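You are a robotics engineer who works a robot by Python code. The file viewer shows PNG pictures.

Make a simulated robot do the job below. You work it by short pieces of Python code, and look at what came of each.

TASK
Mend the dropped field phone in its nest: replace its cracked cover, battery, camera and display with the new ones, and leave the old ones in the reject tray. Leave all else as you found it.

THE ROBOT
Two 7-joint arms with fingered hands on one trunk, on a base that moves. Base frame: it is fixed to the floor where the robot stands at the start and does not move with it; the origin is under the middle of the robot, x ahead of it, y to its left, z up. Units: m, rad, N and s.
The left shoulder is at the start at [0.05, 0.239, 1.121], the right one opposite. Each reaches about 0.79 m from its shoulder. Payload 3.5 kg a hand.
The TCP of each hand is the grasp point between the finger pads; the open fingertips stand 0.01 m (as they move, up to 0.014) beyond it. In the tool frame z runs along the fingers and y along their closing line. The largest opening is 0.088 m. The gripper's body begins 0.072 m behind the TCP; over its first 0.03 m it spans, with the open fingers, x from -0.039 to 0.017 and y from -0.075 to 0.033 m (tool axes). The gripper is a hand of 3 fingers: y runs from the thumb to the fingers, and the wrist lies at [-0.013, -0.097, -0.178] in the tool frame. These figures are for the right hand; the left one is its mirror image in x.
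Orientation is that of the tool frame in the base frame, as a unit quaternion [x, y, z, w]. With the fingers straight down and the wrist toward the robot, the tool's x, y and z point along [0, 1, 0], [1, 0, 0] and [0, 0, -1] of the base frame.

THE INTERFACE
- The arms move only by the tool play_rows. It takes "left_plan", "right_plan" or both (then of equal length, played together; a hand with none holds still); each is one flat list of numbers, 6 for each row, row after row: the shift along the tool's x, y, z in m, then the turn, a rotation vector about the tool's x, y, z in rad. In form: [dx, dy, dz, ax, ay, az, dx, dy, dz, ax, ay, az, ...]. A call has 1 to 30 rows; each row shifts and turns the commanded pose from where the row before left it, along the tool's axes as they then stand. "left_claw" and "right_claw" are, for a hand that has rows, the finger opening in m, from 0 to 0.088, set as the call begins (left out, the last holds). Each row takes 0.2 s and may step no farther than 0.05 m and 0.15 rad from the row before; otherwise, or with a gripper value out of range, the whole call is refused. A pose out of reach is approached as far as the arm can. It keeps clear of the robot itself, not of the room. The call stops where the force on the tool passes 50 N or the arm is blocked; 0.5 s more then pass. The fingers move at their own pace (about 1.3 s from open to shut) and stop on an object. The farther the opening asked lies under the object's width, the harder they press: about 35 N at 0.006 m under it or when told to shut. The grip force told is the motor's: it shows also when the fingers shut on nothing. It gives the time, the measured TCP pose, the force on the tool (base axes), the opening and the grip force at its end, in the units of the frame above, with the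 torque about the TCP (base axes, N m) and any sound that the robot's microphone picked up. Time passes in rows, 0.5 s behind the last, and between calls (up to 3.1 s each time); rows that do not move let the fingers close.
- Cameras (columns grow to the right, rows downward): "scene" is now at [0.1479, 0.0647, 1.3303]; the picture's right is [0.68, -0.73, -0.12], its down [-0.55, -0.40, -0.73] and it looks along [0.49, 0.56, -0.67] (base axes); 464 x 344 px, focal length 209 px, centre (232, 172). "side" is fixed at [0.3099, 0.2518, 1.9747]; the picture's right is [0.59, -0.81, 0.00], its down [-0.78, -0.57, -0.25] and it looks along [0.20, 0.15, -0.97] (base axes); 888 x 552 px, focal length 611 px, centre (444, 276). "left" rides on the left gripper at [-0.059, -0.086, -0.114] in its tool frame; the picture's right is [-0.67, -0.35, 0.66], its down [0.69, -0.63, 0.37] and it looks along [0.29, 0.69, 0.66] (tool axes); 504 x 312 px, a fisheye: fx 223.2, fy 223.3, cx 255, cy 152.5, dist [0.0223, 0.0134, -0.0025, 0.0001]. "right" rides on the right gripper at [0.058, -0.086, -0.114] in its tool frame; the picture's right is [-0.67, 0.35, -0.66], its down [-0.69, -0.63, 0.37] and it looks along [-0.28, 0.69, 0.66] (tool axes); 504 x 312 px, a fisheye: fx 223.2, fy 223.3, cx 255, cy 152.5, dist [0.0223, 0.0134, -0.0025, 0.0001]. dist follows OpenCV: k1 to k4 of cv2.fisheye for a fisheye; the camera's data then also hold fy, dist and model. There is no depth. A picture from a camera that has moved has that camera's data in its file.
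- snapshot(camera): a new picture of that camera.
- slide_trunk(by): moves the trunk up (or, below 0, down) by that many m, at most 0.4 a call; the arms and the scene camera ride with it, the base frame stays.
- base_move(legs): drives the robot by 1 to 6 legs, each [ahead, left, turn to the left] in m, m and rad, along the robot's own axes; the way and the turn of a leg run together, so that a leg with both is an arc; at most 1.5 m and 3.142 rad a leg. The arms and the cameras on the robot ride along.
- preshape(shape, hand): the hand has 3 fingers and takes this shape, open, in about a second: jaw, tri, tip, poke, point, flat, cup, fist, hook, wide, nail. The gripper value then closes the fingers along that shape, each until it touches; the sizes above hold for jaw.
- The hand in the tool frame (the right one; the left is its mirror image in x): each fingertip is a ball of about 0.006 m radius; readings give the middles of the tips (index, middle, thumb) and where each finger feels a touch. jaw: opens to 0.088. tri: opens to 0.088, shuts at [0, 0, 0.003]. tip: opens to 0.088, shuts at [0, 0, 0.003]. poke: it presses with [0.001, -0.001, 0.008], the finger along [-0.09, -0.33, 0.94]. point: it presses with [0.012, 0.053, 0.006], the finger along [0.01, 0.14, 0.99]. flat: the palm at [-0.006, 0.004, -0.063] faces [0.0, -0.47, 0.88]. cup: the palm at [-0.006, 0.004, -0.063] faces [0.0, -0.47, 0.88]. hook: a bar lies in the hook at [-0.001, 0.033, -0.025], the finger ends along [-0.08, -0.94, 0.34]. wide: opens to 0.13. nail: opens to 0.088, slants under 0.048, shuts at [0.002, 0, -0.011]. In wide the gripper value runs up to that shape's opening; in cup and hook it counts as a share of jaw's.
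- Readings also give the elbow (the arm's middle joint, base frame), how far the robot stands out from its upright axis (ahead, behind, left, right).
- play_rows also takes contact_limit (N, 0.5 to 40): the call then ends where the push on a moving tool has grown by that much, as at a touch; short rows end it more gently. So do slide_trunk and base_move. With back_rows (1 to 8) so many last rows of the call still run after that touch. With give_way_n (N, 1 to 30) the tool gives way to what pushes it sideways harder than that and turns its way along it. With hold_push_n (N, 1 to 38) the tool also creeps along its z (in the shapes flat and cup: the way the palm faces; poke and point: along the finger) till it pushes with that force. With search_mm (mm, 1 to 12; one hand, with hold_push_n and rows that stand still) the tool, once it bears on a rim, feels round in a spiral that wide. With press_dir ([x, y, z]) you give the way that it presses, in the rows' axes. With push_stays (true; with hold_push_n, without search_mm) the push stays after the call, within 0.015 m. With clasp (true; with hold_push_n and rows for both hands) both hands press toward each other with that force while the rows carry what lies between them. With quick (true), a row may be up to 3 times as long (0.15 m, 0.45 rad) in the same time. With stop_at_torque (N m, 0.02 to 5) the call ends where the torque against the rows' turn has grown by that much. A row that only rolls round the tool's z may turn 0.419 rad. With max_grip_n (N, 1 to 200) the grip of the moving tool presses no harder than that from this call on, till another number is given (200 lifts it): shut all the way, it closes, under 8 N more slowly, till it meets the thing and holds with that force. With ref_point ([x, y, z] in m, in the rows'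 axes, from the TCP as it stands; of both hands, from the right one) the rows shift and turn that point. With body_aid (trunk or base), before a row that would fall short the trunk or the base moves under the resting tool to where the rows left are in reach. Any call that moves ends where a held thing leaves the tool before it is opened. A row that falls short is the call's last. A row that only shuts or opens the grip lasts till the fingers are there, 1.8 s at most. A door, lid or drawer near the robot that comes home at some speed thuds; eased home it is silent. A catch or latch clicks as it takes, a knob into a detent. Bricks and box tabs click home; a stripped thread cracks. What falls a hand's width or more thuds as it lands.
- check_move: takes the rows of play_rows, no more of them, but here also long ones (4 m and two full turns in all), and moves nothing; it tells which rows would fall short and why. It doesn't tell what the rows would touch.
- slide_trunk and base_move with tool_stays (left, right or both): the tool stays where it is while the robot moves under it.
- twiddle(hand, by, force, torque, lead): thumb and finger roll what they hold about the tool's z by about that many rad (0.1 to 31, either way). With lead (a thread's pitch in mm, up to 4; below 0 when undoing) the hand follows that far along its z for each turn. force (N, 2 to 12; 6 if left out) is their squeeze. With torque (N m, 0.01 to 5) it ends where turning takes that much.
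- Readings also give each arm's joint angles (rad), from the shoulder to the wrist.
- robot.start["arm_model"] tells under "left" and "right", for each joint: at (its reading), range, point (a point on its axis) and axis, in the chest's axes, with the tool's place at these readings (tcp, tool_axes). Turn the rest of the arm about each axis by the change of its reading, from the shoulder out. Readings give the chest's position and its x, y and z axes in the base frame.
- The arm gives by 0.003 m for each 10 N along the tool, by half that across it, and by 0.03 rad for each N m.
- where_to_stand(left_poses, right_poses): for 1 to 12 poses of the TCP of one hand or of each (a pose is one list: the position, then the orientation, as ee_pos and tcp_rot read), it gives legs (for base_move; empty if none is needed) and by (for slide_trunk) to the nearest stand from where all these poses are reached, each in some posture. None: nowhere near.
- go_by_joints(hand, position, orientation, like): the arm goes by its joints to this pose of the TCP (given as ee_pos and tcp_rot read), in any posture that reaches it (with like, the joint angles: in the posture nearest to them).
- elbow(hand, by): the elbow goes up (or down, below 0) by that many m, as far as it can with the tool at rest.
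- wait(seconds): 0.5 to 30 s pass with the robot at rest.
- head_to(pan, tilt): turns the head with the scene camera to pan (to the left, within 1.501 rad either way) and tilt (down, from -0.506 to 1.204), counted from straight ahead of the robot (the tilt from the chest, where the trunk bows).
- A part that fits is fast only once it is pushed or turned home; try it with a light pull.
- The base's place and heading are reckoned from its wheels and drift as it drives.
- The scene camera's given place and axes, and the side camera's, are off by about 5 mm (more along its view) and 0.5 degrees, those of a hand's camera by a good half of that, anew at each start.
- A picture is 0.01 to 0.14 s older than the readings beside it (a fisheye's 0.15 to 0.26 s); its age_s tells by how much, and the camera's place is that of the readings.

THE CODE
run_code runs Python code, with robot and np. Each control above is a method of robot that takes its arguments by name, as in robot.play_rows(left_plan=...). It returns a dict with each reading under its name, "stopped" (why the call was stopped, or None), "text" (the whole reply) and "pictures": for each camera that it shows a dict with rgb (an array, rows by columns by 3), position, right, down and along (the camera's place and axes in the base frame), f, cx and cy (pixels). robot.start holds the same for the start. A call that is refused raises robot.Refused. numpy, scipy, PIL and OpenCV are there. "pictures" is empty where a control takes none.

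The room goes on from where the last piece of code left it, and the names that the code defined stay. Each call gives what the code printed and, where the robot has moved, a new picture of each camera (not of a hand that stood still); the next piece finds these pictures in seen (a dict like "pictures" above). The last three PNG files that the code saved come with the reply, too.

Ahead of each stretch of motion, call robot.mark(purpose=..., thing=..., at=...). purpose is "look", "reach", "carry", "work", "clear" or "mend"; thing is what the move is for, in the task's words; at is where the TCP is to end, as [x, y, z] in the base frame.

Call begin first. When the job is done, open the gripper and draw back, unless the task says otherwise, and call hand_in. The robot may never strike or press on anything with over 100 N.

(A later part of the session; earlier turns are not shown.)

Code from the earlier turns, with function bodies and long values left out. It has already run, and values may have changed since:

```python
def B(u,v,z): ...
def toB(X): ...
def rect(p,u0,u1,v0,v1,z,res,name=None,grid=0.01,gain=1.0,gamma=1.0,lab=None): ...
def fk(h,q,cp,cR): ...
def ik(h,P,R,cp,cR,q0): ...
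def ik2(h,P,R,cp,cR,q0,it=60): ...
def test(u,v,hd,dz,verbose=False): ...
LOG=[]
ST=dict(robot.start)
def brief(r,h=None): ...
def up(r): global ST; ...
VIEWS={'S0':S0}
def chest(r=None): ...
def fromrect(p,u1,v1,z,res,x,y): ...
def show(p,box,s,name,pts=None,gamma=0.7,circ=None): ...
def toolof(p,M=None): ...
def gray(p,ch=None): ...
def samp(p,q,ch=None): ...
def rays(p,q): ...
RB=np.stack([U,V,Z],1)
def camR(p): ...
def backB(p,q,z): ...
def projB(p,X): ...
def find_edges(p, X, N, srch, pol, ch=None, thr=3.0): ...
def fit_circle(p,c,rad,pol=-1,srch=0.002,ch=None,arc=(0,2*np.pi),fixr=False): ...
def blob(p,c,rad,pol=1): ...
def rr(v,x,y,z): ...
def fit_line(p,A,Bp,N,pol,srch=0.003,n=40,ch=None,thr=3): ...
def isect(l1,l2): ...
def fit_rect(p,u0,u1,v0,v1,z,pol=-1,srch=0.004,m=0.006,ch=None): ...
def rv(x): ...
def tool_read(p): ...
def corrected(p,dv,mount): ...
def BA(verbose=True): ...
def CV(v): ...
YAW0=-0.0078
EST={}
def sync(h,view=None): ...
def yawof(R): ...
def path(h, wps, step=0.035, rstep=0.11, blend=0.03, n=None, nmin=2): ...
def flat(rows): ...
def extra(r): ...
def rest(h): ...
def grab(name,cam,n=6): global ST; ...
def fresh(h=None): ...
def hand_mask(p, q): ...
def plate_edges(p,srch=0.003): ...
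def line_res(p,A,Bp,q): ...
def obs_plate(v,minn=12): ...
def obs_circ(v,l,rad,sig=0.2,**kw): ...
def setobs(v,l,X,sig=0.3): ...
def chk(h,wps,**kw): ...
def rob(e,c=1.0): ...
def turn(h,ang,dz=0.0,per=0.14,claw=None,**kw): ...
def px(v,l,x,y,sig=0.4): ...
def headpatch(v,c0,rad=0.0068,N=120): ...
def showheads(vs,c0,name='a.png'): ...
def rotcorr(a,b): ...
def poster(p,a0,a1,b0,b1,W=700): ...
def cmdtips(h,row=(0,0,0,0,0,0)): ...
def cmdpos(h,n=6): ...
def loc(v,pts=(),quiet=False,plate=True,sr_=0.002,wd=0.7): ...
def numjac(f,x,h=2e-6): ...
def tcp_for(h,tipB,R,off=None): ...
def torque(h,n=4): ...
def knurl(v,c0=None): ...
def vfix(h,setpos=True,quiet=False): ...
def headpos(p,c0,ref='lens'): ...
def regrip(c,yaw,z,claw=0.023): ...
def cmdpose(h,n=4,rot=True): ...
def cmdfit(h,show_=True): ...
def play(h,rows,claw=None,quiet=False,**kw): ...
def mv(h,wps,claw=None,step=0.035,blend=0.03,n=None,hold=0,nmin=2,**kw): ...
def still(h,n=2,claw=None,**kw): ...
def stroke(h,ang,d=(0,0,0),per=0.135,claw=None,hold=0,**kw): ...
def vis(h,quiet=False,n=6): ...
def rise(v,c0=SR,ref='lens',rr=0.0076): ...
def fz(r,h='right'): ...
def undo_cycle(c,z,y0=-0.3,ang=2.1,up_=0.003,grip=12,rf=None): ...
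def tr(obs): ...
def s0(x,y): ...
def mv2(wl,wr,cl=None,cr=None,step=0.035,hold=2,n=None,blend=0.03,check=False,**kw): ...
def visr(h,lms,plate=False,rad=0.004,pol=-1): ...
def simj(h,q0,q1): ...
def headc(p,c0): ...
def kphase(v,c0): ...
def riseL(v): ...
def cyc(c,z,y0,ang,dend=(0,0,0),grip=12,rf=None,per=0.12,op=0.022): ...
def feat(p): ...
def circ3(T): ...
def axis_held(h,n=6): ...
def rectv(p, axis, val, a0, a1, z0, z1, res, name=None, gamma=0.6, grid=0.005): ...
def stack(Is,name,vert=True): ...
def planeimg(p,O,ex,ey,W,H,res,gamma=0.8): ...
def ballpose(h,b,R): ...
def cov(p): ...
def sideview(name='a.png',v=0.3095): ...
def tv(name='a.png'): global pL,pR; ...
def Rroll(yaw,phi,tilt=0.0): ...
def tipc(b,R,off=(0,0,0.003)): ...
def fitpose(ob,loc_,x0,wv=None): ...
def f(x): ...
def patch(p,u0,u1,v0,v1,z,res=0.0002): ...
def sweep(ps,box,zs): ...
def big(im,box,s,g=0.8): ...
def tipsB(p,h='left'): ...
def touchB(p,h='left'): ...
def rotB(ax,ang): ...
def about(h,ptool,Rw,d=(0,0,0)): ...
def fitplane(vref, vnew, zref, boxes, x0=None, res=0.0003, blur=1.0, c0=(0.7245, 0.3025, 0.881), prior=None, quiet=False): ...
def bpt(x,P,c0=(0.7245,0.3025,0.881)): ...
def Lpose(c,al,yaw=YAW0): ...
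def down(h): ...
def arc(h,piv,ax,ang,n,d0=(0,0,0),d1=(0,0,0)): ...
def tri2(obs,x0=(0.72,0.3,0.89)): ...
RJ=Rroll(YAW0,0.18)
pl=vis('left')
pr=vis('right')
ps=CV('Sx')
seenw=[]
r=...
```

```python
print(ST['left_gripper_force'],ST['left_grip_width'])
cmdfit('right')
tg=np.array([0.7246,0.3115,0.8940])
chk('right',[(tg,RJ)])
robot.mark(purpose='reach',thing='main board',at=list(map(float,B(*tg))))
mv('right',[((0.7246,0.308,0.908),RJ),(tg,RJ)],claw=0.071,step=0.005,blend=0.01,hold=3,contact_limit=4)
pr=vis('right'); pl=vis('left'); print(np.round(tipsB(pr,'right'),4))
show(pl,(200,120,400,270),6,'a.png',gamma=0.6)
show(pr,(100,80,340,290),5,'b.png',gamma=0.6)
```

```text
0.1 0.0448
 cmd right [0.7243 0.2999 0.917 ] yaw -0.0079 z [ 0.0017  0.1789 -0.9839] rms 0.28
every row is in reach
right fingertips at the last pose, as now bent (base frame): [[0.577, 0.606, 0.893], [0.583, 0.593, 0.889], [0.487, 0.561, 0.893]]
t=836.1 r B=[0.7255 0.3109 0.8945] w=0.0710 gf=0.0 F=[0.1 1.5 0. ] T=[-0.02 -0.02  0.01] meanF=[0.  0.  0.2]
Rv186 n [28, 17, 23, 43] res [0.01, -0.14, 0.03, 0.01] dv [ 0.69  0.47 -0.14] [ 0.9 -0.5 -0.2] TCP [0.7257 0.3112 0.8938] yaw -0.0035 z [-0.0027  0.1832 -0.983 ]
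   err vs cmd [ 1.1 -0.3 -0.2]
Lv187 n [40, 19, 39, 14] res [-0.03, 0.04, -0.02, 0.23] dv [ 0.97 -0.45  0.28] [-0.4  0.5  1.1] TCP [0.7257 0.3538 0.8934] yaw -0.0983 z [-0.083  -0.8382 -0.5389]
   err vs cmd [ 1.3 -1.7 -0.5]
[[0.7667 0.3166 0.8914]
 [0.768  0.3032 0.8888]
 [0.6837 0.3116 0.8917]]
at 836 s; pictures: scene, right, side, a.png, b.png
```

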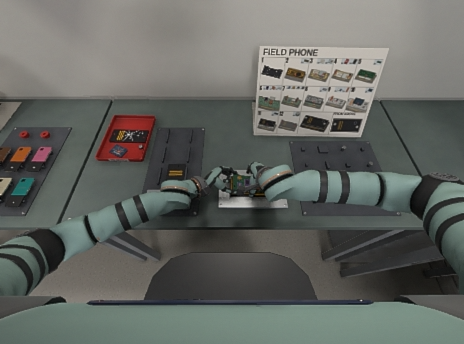

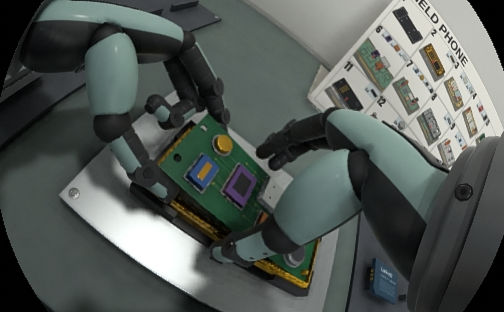

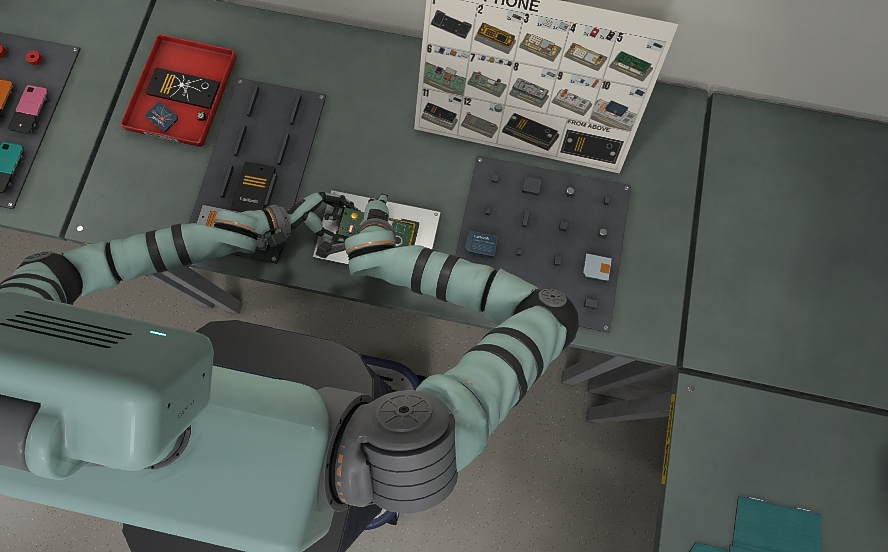

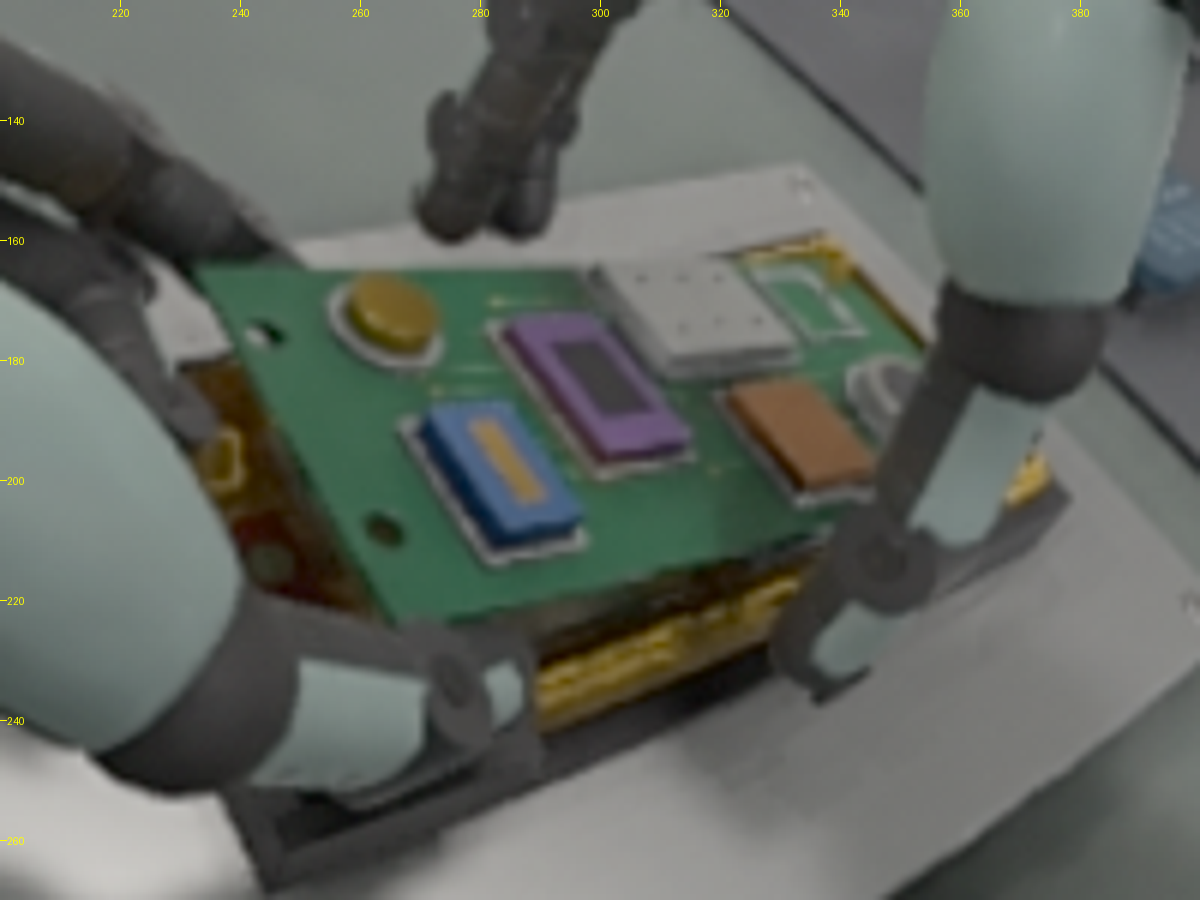

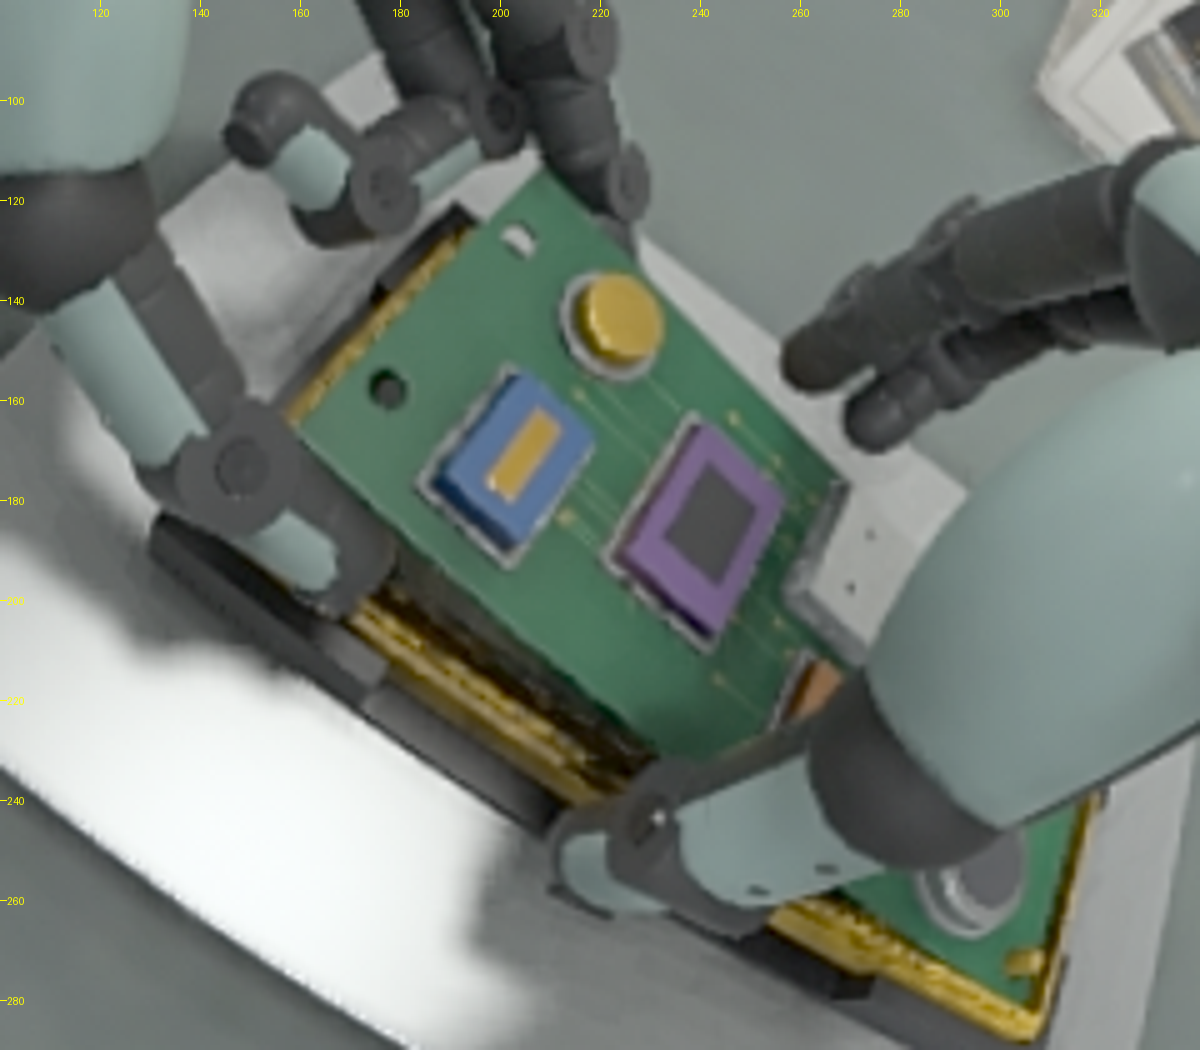

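```python
RJ2=Rroll(YAW0-0.002,0.20)
cmdfit('left',False)
tl=EST['left'][0]+np.array([0,-0.0004,0.003]); tr=EST['right'][0]+np.array([-0.0008,-0.0062,0.0])
robot.mark(purpose='reach',thing='main board',at=list(map(float,B(*tr))))
mv2([(tl,None)],[(tr,RJ2)],cr=0.064,n=4,hold=3)
pr=vis('right'); pl=vis('left'); print(np.round(tipsB(pr,'right'),4))
circ=[(RB@t,0.006) for t in tipsB(pr,'right')]
show(pl,(200,120,400,270),6,'a.png',gamma=0.6,circ=circ)
show(pr,(130,80,330,280),6,'b.png',gamma=0.6,circ=circ)
```

```text
t=837.6 stop=None
 left B=[0.7256 0.3536 0.897 ] w=0.0447 gf=0.1 F=[ 0.4 -0.4 -0.9] T=[-0.01 -0.01  0.05]
 right B=[0.7233 0.305  0.8948] w=0.0640 gf=0.0 F=[-0.8  0.9 -0.1] T=[-0.03  0.    0.  ]
Rv188 n [30, 19, 22, 41] res [0.03, -0.07, 0.06, -0.03] dv [ 0.64  0.4  -0.62] [ 0.8 -0.4  1.1] TCP [0.7247 0.3057 0.8944] yaw -0.0106 z [ 0.0029  0.1979 -0.9802]
   err vs cmd [0.9 0.4 0.4]
Lv189 n [40, 19, 45, 14] res [-0.01, 0.05, -0.01, 0.09] dv [ 0.96 -0.45  0.45] [-0.4 -0.1  1.2] TCP [0.7262 0.3535 0.8971] yaw -0.0982 z [-0.0834 -0.838  -0.5393]
   err vs cmd [ 1.8 -1.7  0.2]
[[0.7619 0.3108 0.8925]
 [0.763  0.2969 0.8896]
 [0.6859 0.3067 0.8921]]
at 838 s; pictures: scene, right, left, side, a.png, b.png
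```

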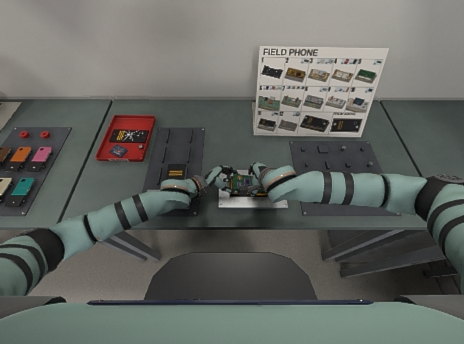

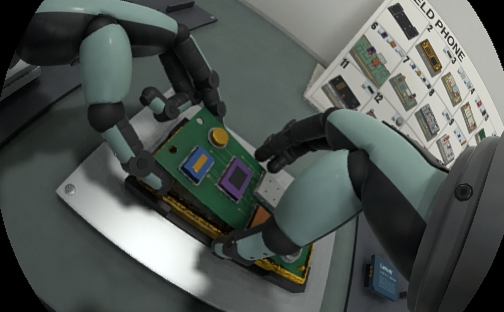

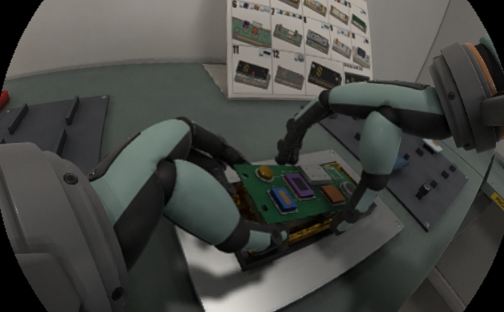

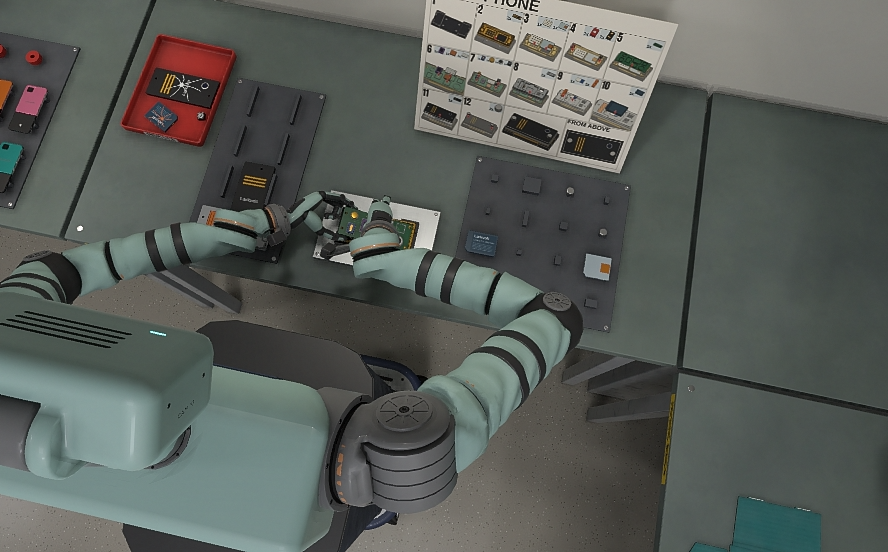

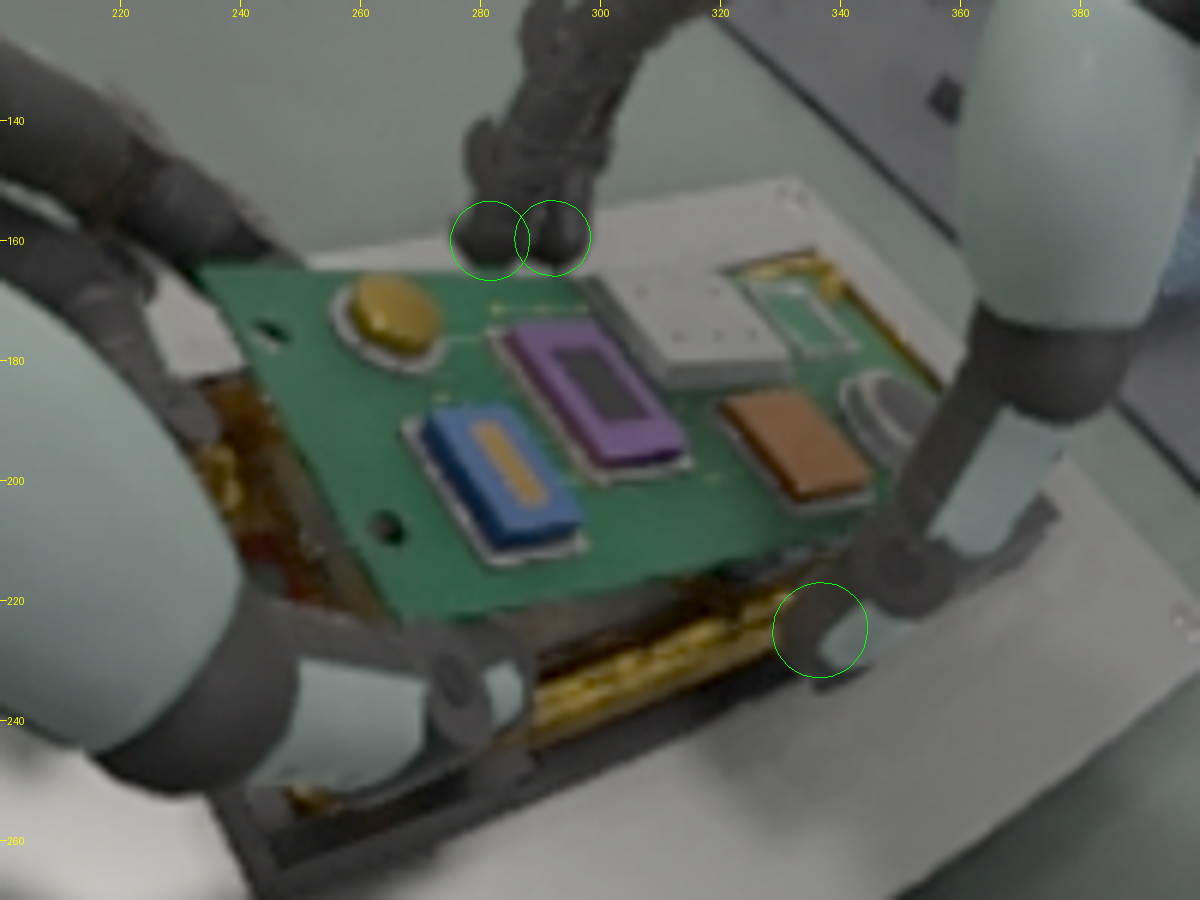

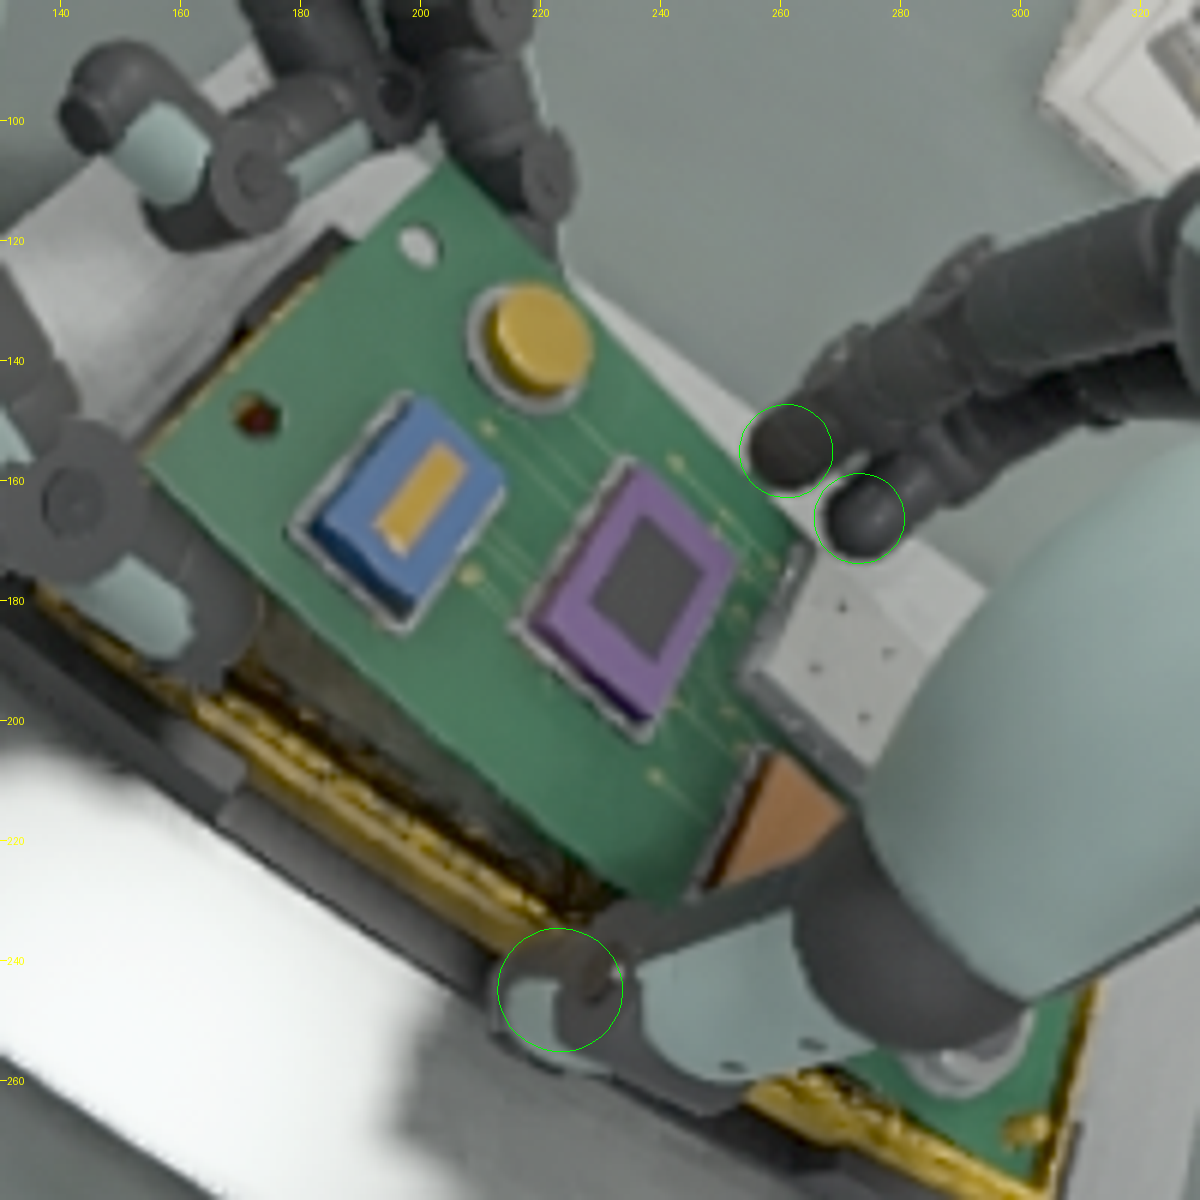

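```python
h1=tri2([(pl,(264.3,207.8)),(pr,(172.8,149.3))]); h2=tri2([(pl,(244.8,175.3)),(pr,(199.8,121.0))]); print(h1,h2)
sl=((h1[0][2]+h2[0][2])/2-0.8805)/((h1[0][1]+h2[0][1])/2-0.242); print('slope',sl,'mid at .3065',0.8805+sl*0.0645-0.0007)
robot.mark(purpose='reach',thing='main board',at=list(map(float,B(0.7249,0.3057,0.8937))))
mv('right',(EST['right'][0]+np.array([0.0002,0,-0.0008]),None),n=1,hold=6,claw=0.047,max_grip_n=4)
pr=vis('right'); pl=vis('left'); print(np.round(tipsB(pr,'right'),4)); print(touchB(pr,'right'))
show(pl,(200,120,400,270),6,'a.png',gamma=0.6)
show(pr,(130,80,330,280),6,'b.png',gamma=0.6)
```

```text
(array([0.7102, 0.3611, 0.9066]), array([ 0.1,  0.3,  0.2, -0.2])) (array([0.7402, 0.3608, 0.906 ]), array([ 0.1,  0.4,  0.2, -0.3]))
slope 0.2168978562421189 mid at .3065 0.8937899117276166
t=839.8 r B=[0.7233 0.3051 0.8943] w=0.0501 gf=4.3 F=[0.4 0.  0.7] T=[-0.02  0.01  0.  ] meanF=[ 0.3  0.2 -0.1]
    right_touch: [[0.0051, 0.0269, 0.0006], [-0.0086, 0.0268, 0.0008], [-0.0003, -0.0268, 0.0009]] tips [[0.0052, 0.03, 0.0026], [-0.0089, 0.0315, 0.0027], [0.0001, -0.0322, 0.0027]]
Rv190 n [30, 14, 21, 40] res [0.01, -0.07, 0.03, -0.06] dv [ 0.68  0.35 -0.67] [ 0.8 -0.4  1.1] TCP [0.7247 0.3057 0.8938] yaw -0.0108 z [ 0.0027  0.1981 -0.9802]
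   err vs cmd [0.7 0.4 0.6]
Lv191 n [40, 22, 44, 14] res [-0.0, 0.11, -0.01, 0.18] dv [ 0.97 -0.45  0.47] [ 0.1 -0.2  0.9] TCP [0.7262 0.3536 0.8972] yaw -0.0986 z [-0.0837 -0.8377 -0.5397]
   err vs cmd [ 1.8 -1.6  0.3]
[[0.7548 0.311  0.8923]
 [0.7561 0.2972 0.8895]
 [0.6925 0.3067 0.8912]]
[array([0.7517, 0.3105, 0.8943]), array([0.7514, 0.2971, 0.8914]), array([0.6979, 0.3059, 0.8929])]
at 840 s; pictures: scene, right, side, a.png, b.png
```

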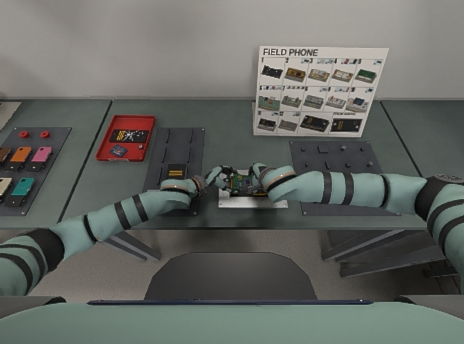

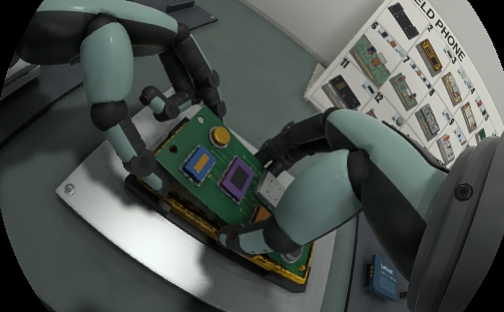

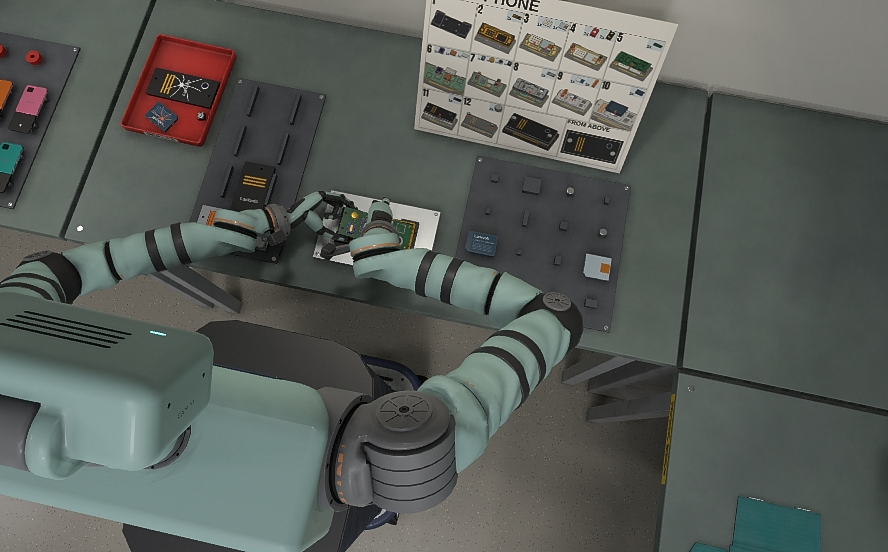

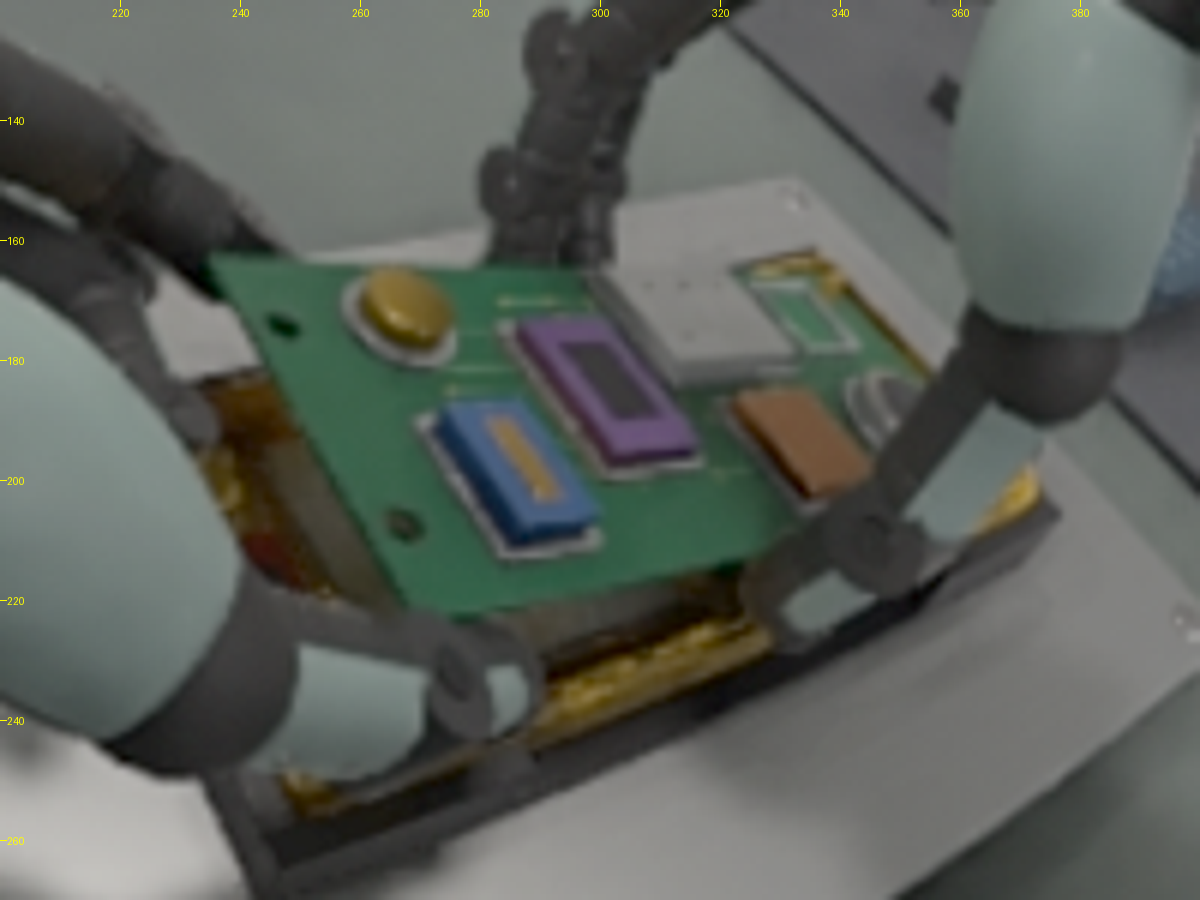

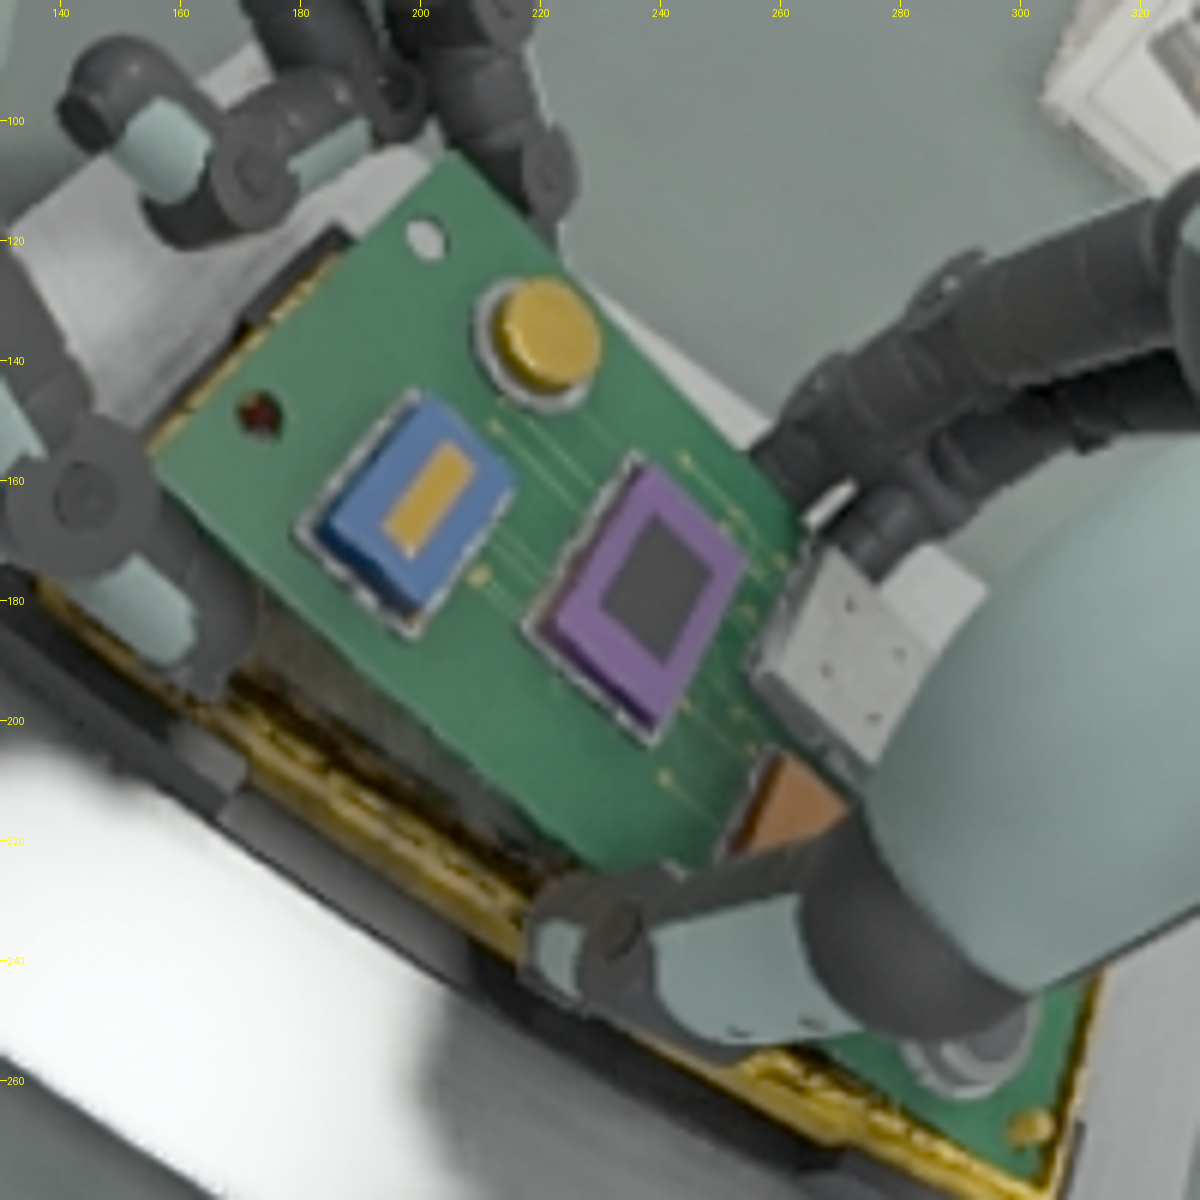

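```python
BOARD_GRIP=dict(cmd=(EST['right'][0].copy(),EST['right'][1].copy()),view=pr['name'])
cmdfit('right')
robot.mark(purpose='carry',thing='main board',at=list(map(float,B(0.7247,0.3057,0.905))))
mv('right',(EST['right'][0]+np.array([0,0,0.011]),None),n=7,hold=2)
pr=vis('right'); pl=vis('left'); print(np.round(tipsB(pr,'right'),4)); print(touchB(pr,'right'))
show(pl,(200,100,420,270),5.5,'a.png',gamma=0.6)
show(pr,(130,80,340,300),5.5,'b.png',gamma=0.6)
```

```text
cmd right [0.7242 0.3055 0.8931] yaw -0.0098 z [ 0.0021  0.1987 -0.9801] rms 0.30
t=841.7 r B=[0.7247 0.3044 0.9032] w=0.0499 gf=4.5 F=[-0.6  0.3  0. ] T=[-0.01 -0.02  0.02] meanF=[-0.2 -0.3 -0.3]
    right_touch: [[0.0047, 0.0265, -0.0001], [-0.009, 0.0273, 0.0017], [0.0002, -0.0267, 0.0009]] tips [[0.0052, 0.03, 0.0026], [-0.0089, 0.0315, 0.0027], [0.0001, -0.0322, 0.0027]]
Rv192 n [30, 9, 20, 45] res [0.01, -0.33, 0.01, -0.04] dv [ 0.59  0.25 -0.64] [ 0.8 -0.5  0.7] TCP [0.7258 0.3049 0.9027] yaw -0.0096 z [ 0.0013  0.1987 -0.9801]
   err vs cmd [ 1.6 -0.6 -1.4]
Lv193 n [40, 17, 40, 14] res [-0.02, 0.06, -0.02, 0.23] dv [ 0.92 -0.48  0.39] [-0.6 -0.3  1.3] TCP [0.7262 0.3535 0.8971] yaw -0.0981 z [-0.0834 -0.8381 -0.5391]
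   err vs cmd [ 1.8 -1.6  0.1]
[[0.7558 0.3103 0.9012]
 [0.7572 0.2964 0.8983]
 [0.6936 0.3059 0.9001]]
[array([0.7523, 0.3093, 0.9038]), array([0.753 , 0.2962, 0.8993]), array([0.6991, 0.3056, 0.9019])]
at 842 s; pictures: scene, right, side, a.png, b.png
```

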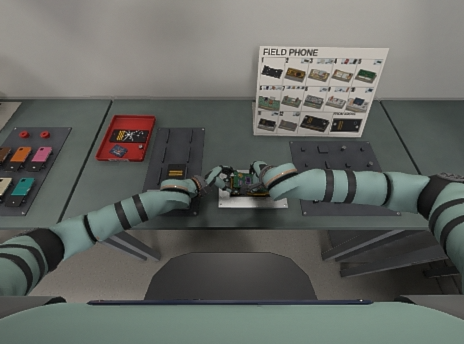

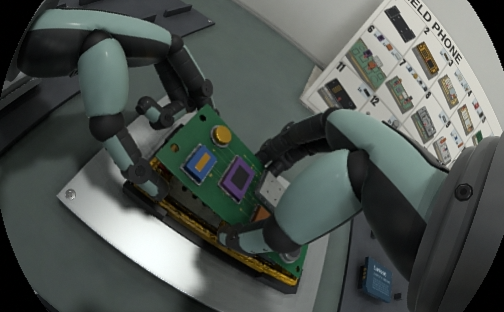

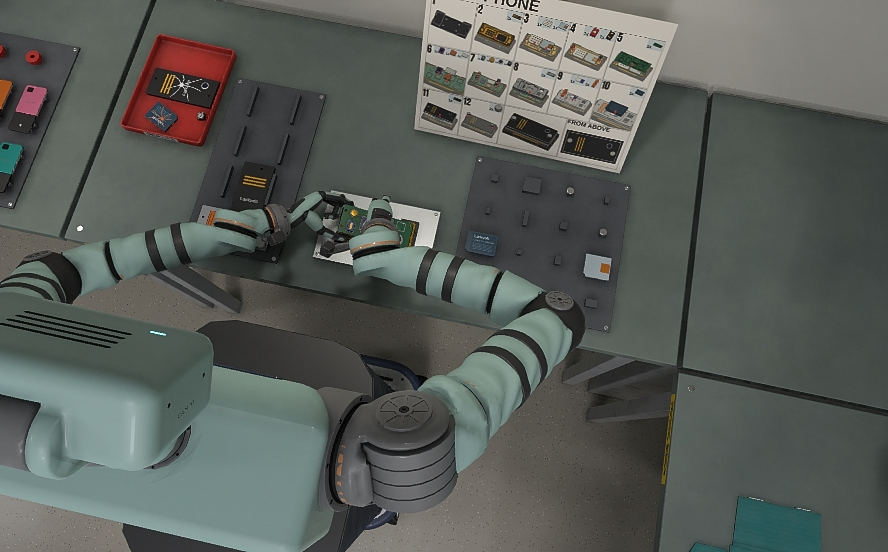

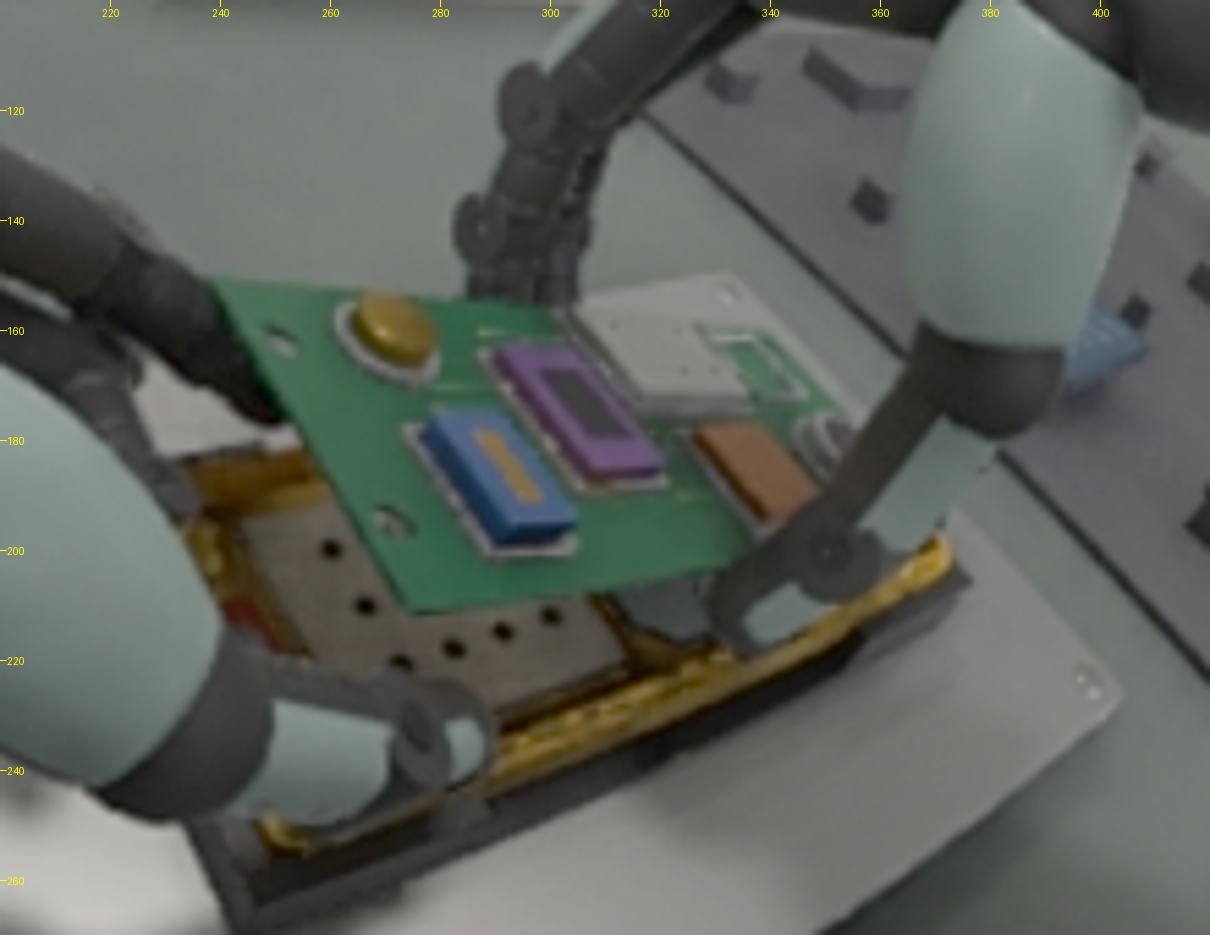

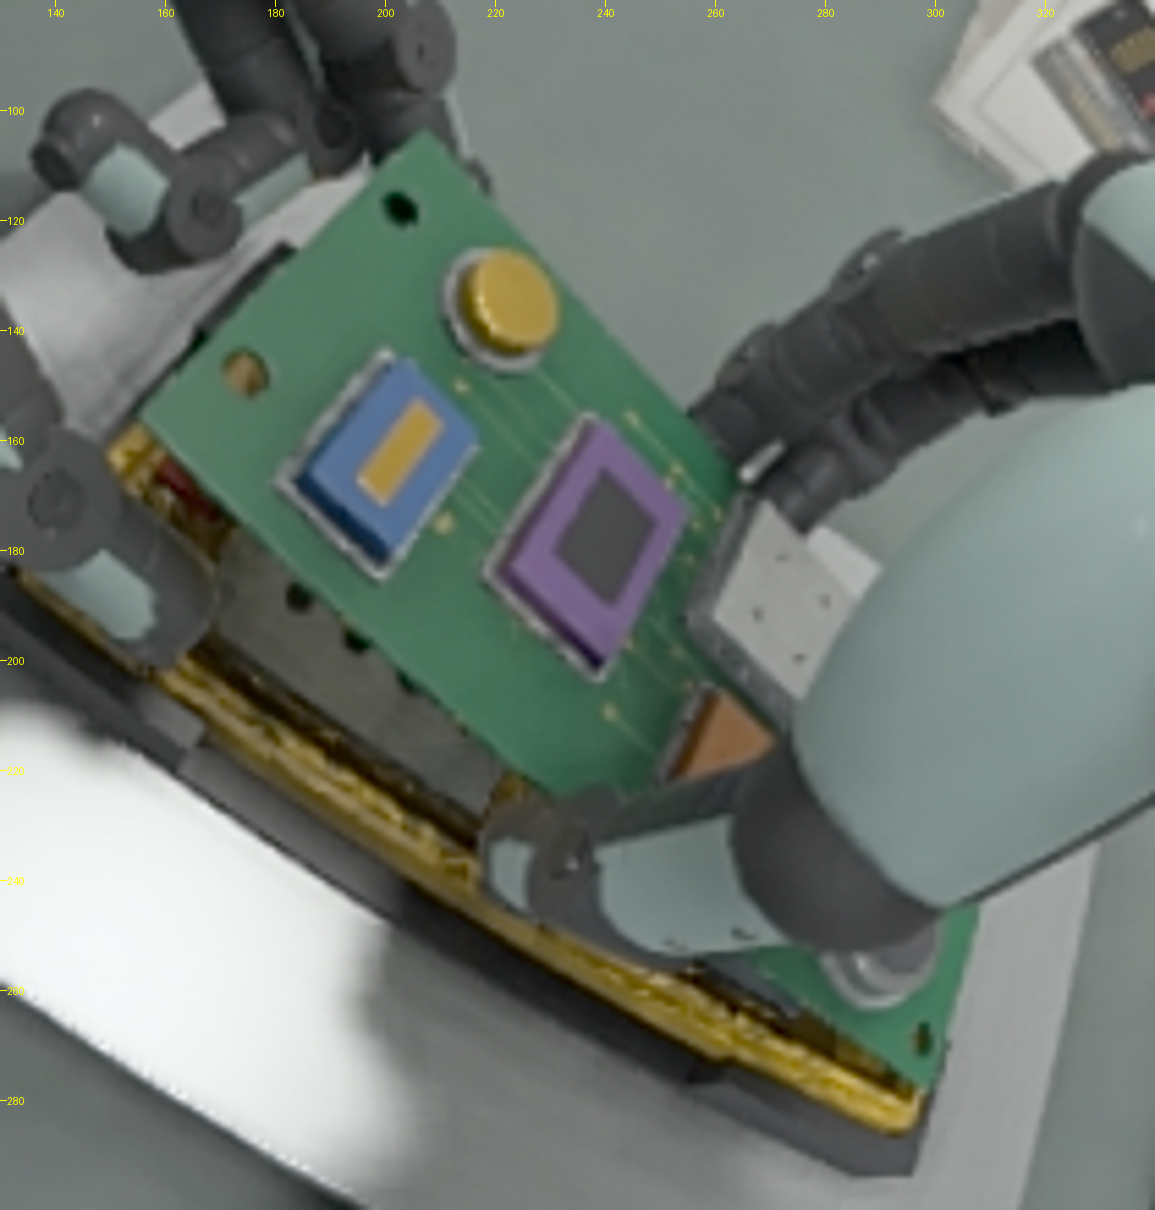

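```python
h1=tri2([(pl,(270.5,194.7)),(pr,(174.4,147.8))]); h2=tri2([(pl,(250.9,161.6)),(pr,(202.7,117.8))]); print(h1,h2)
for h in (h1,h2): print('tool',np.round(pr['tR'].T@(RB@h[0]-pr['tp']),4))
grab('Sx','side',4); ps=CV('Sx')
show(ps,(400,0,700,230),4,'a.png',gamma=0.8)
show(pl,(200,0,420,150),5.5,'b.png',gamma=0.7)
```

```text
(array([0.7109, 0.3597, 0.9179]), array([ 0.1,  0.3,  0.2, -0.3])) (array([0.74  , 0.3592, 0.9192]), array([-0. , -0.2, -0.1,  0.2]))
tool [ 0.0565 -0.0154 -0.004 ]
tool [ 0.0566  0.0137 -0.0053]
at 842 s; pictures: a.png, b.png
```

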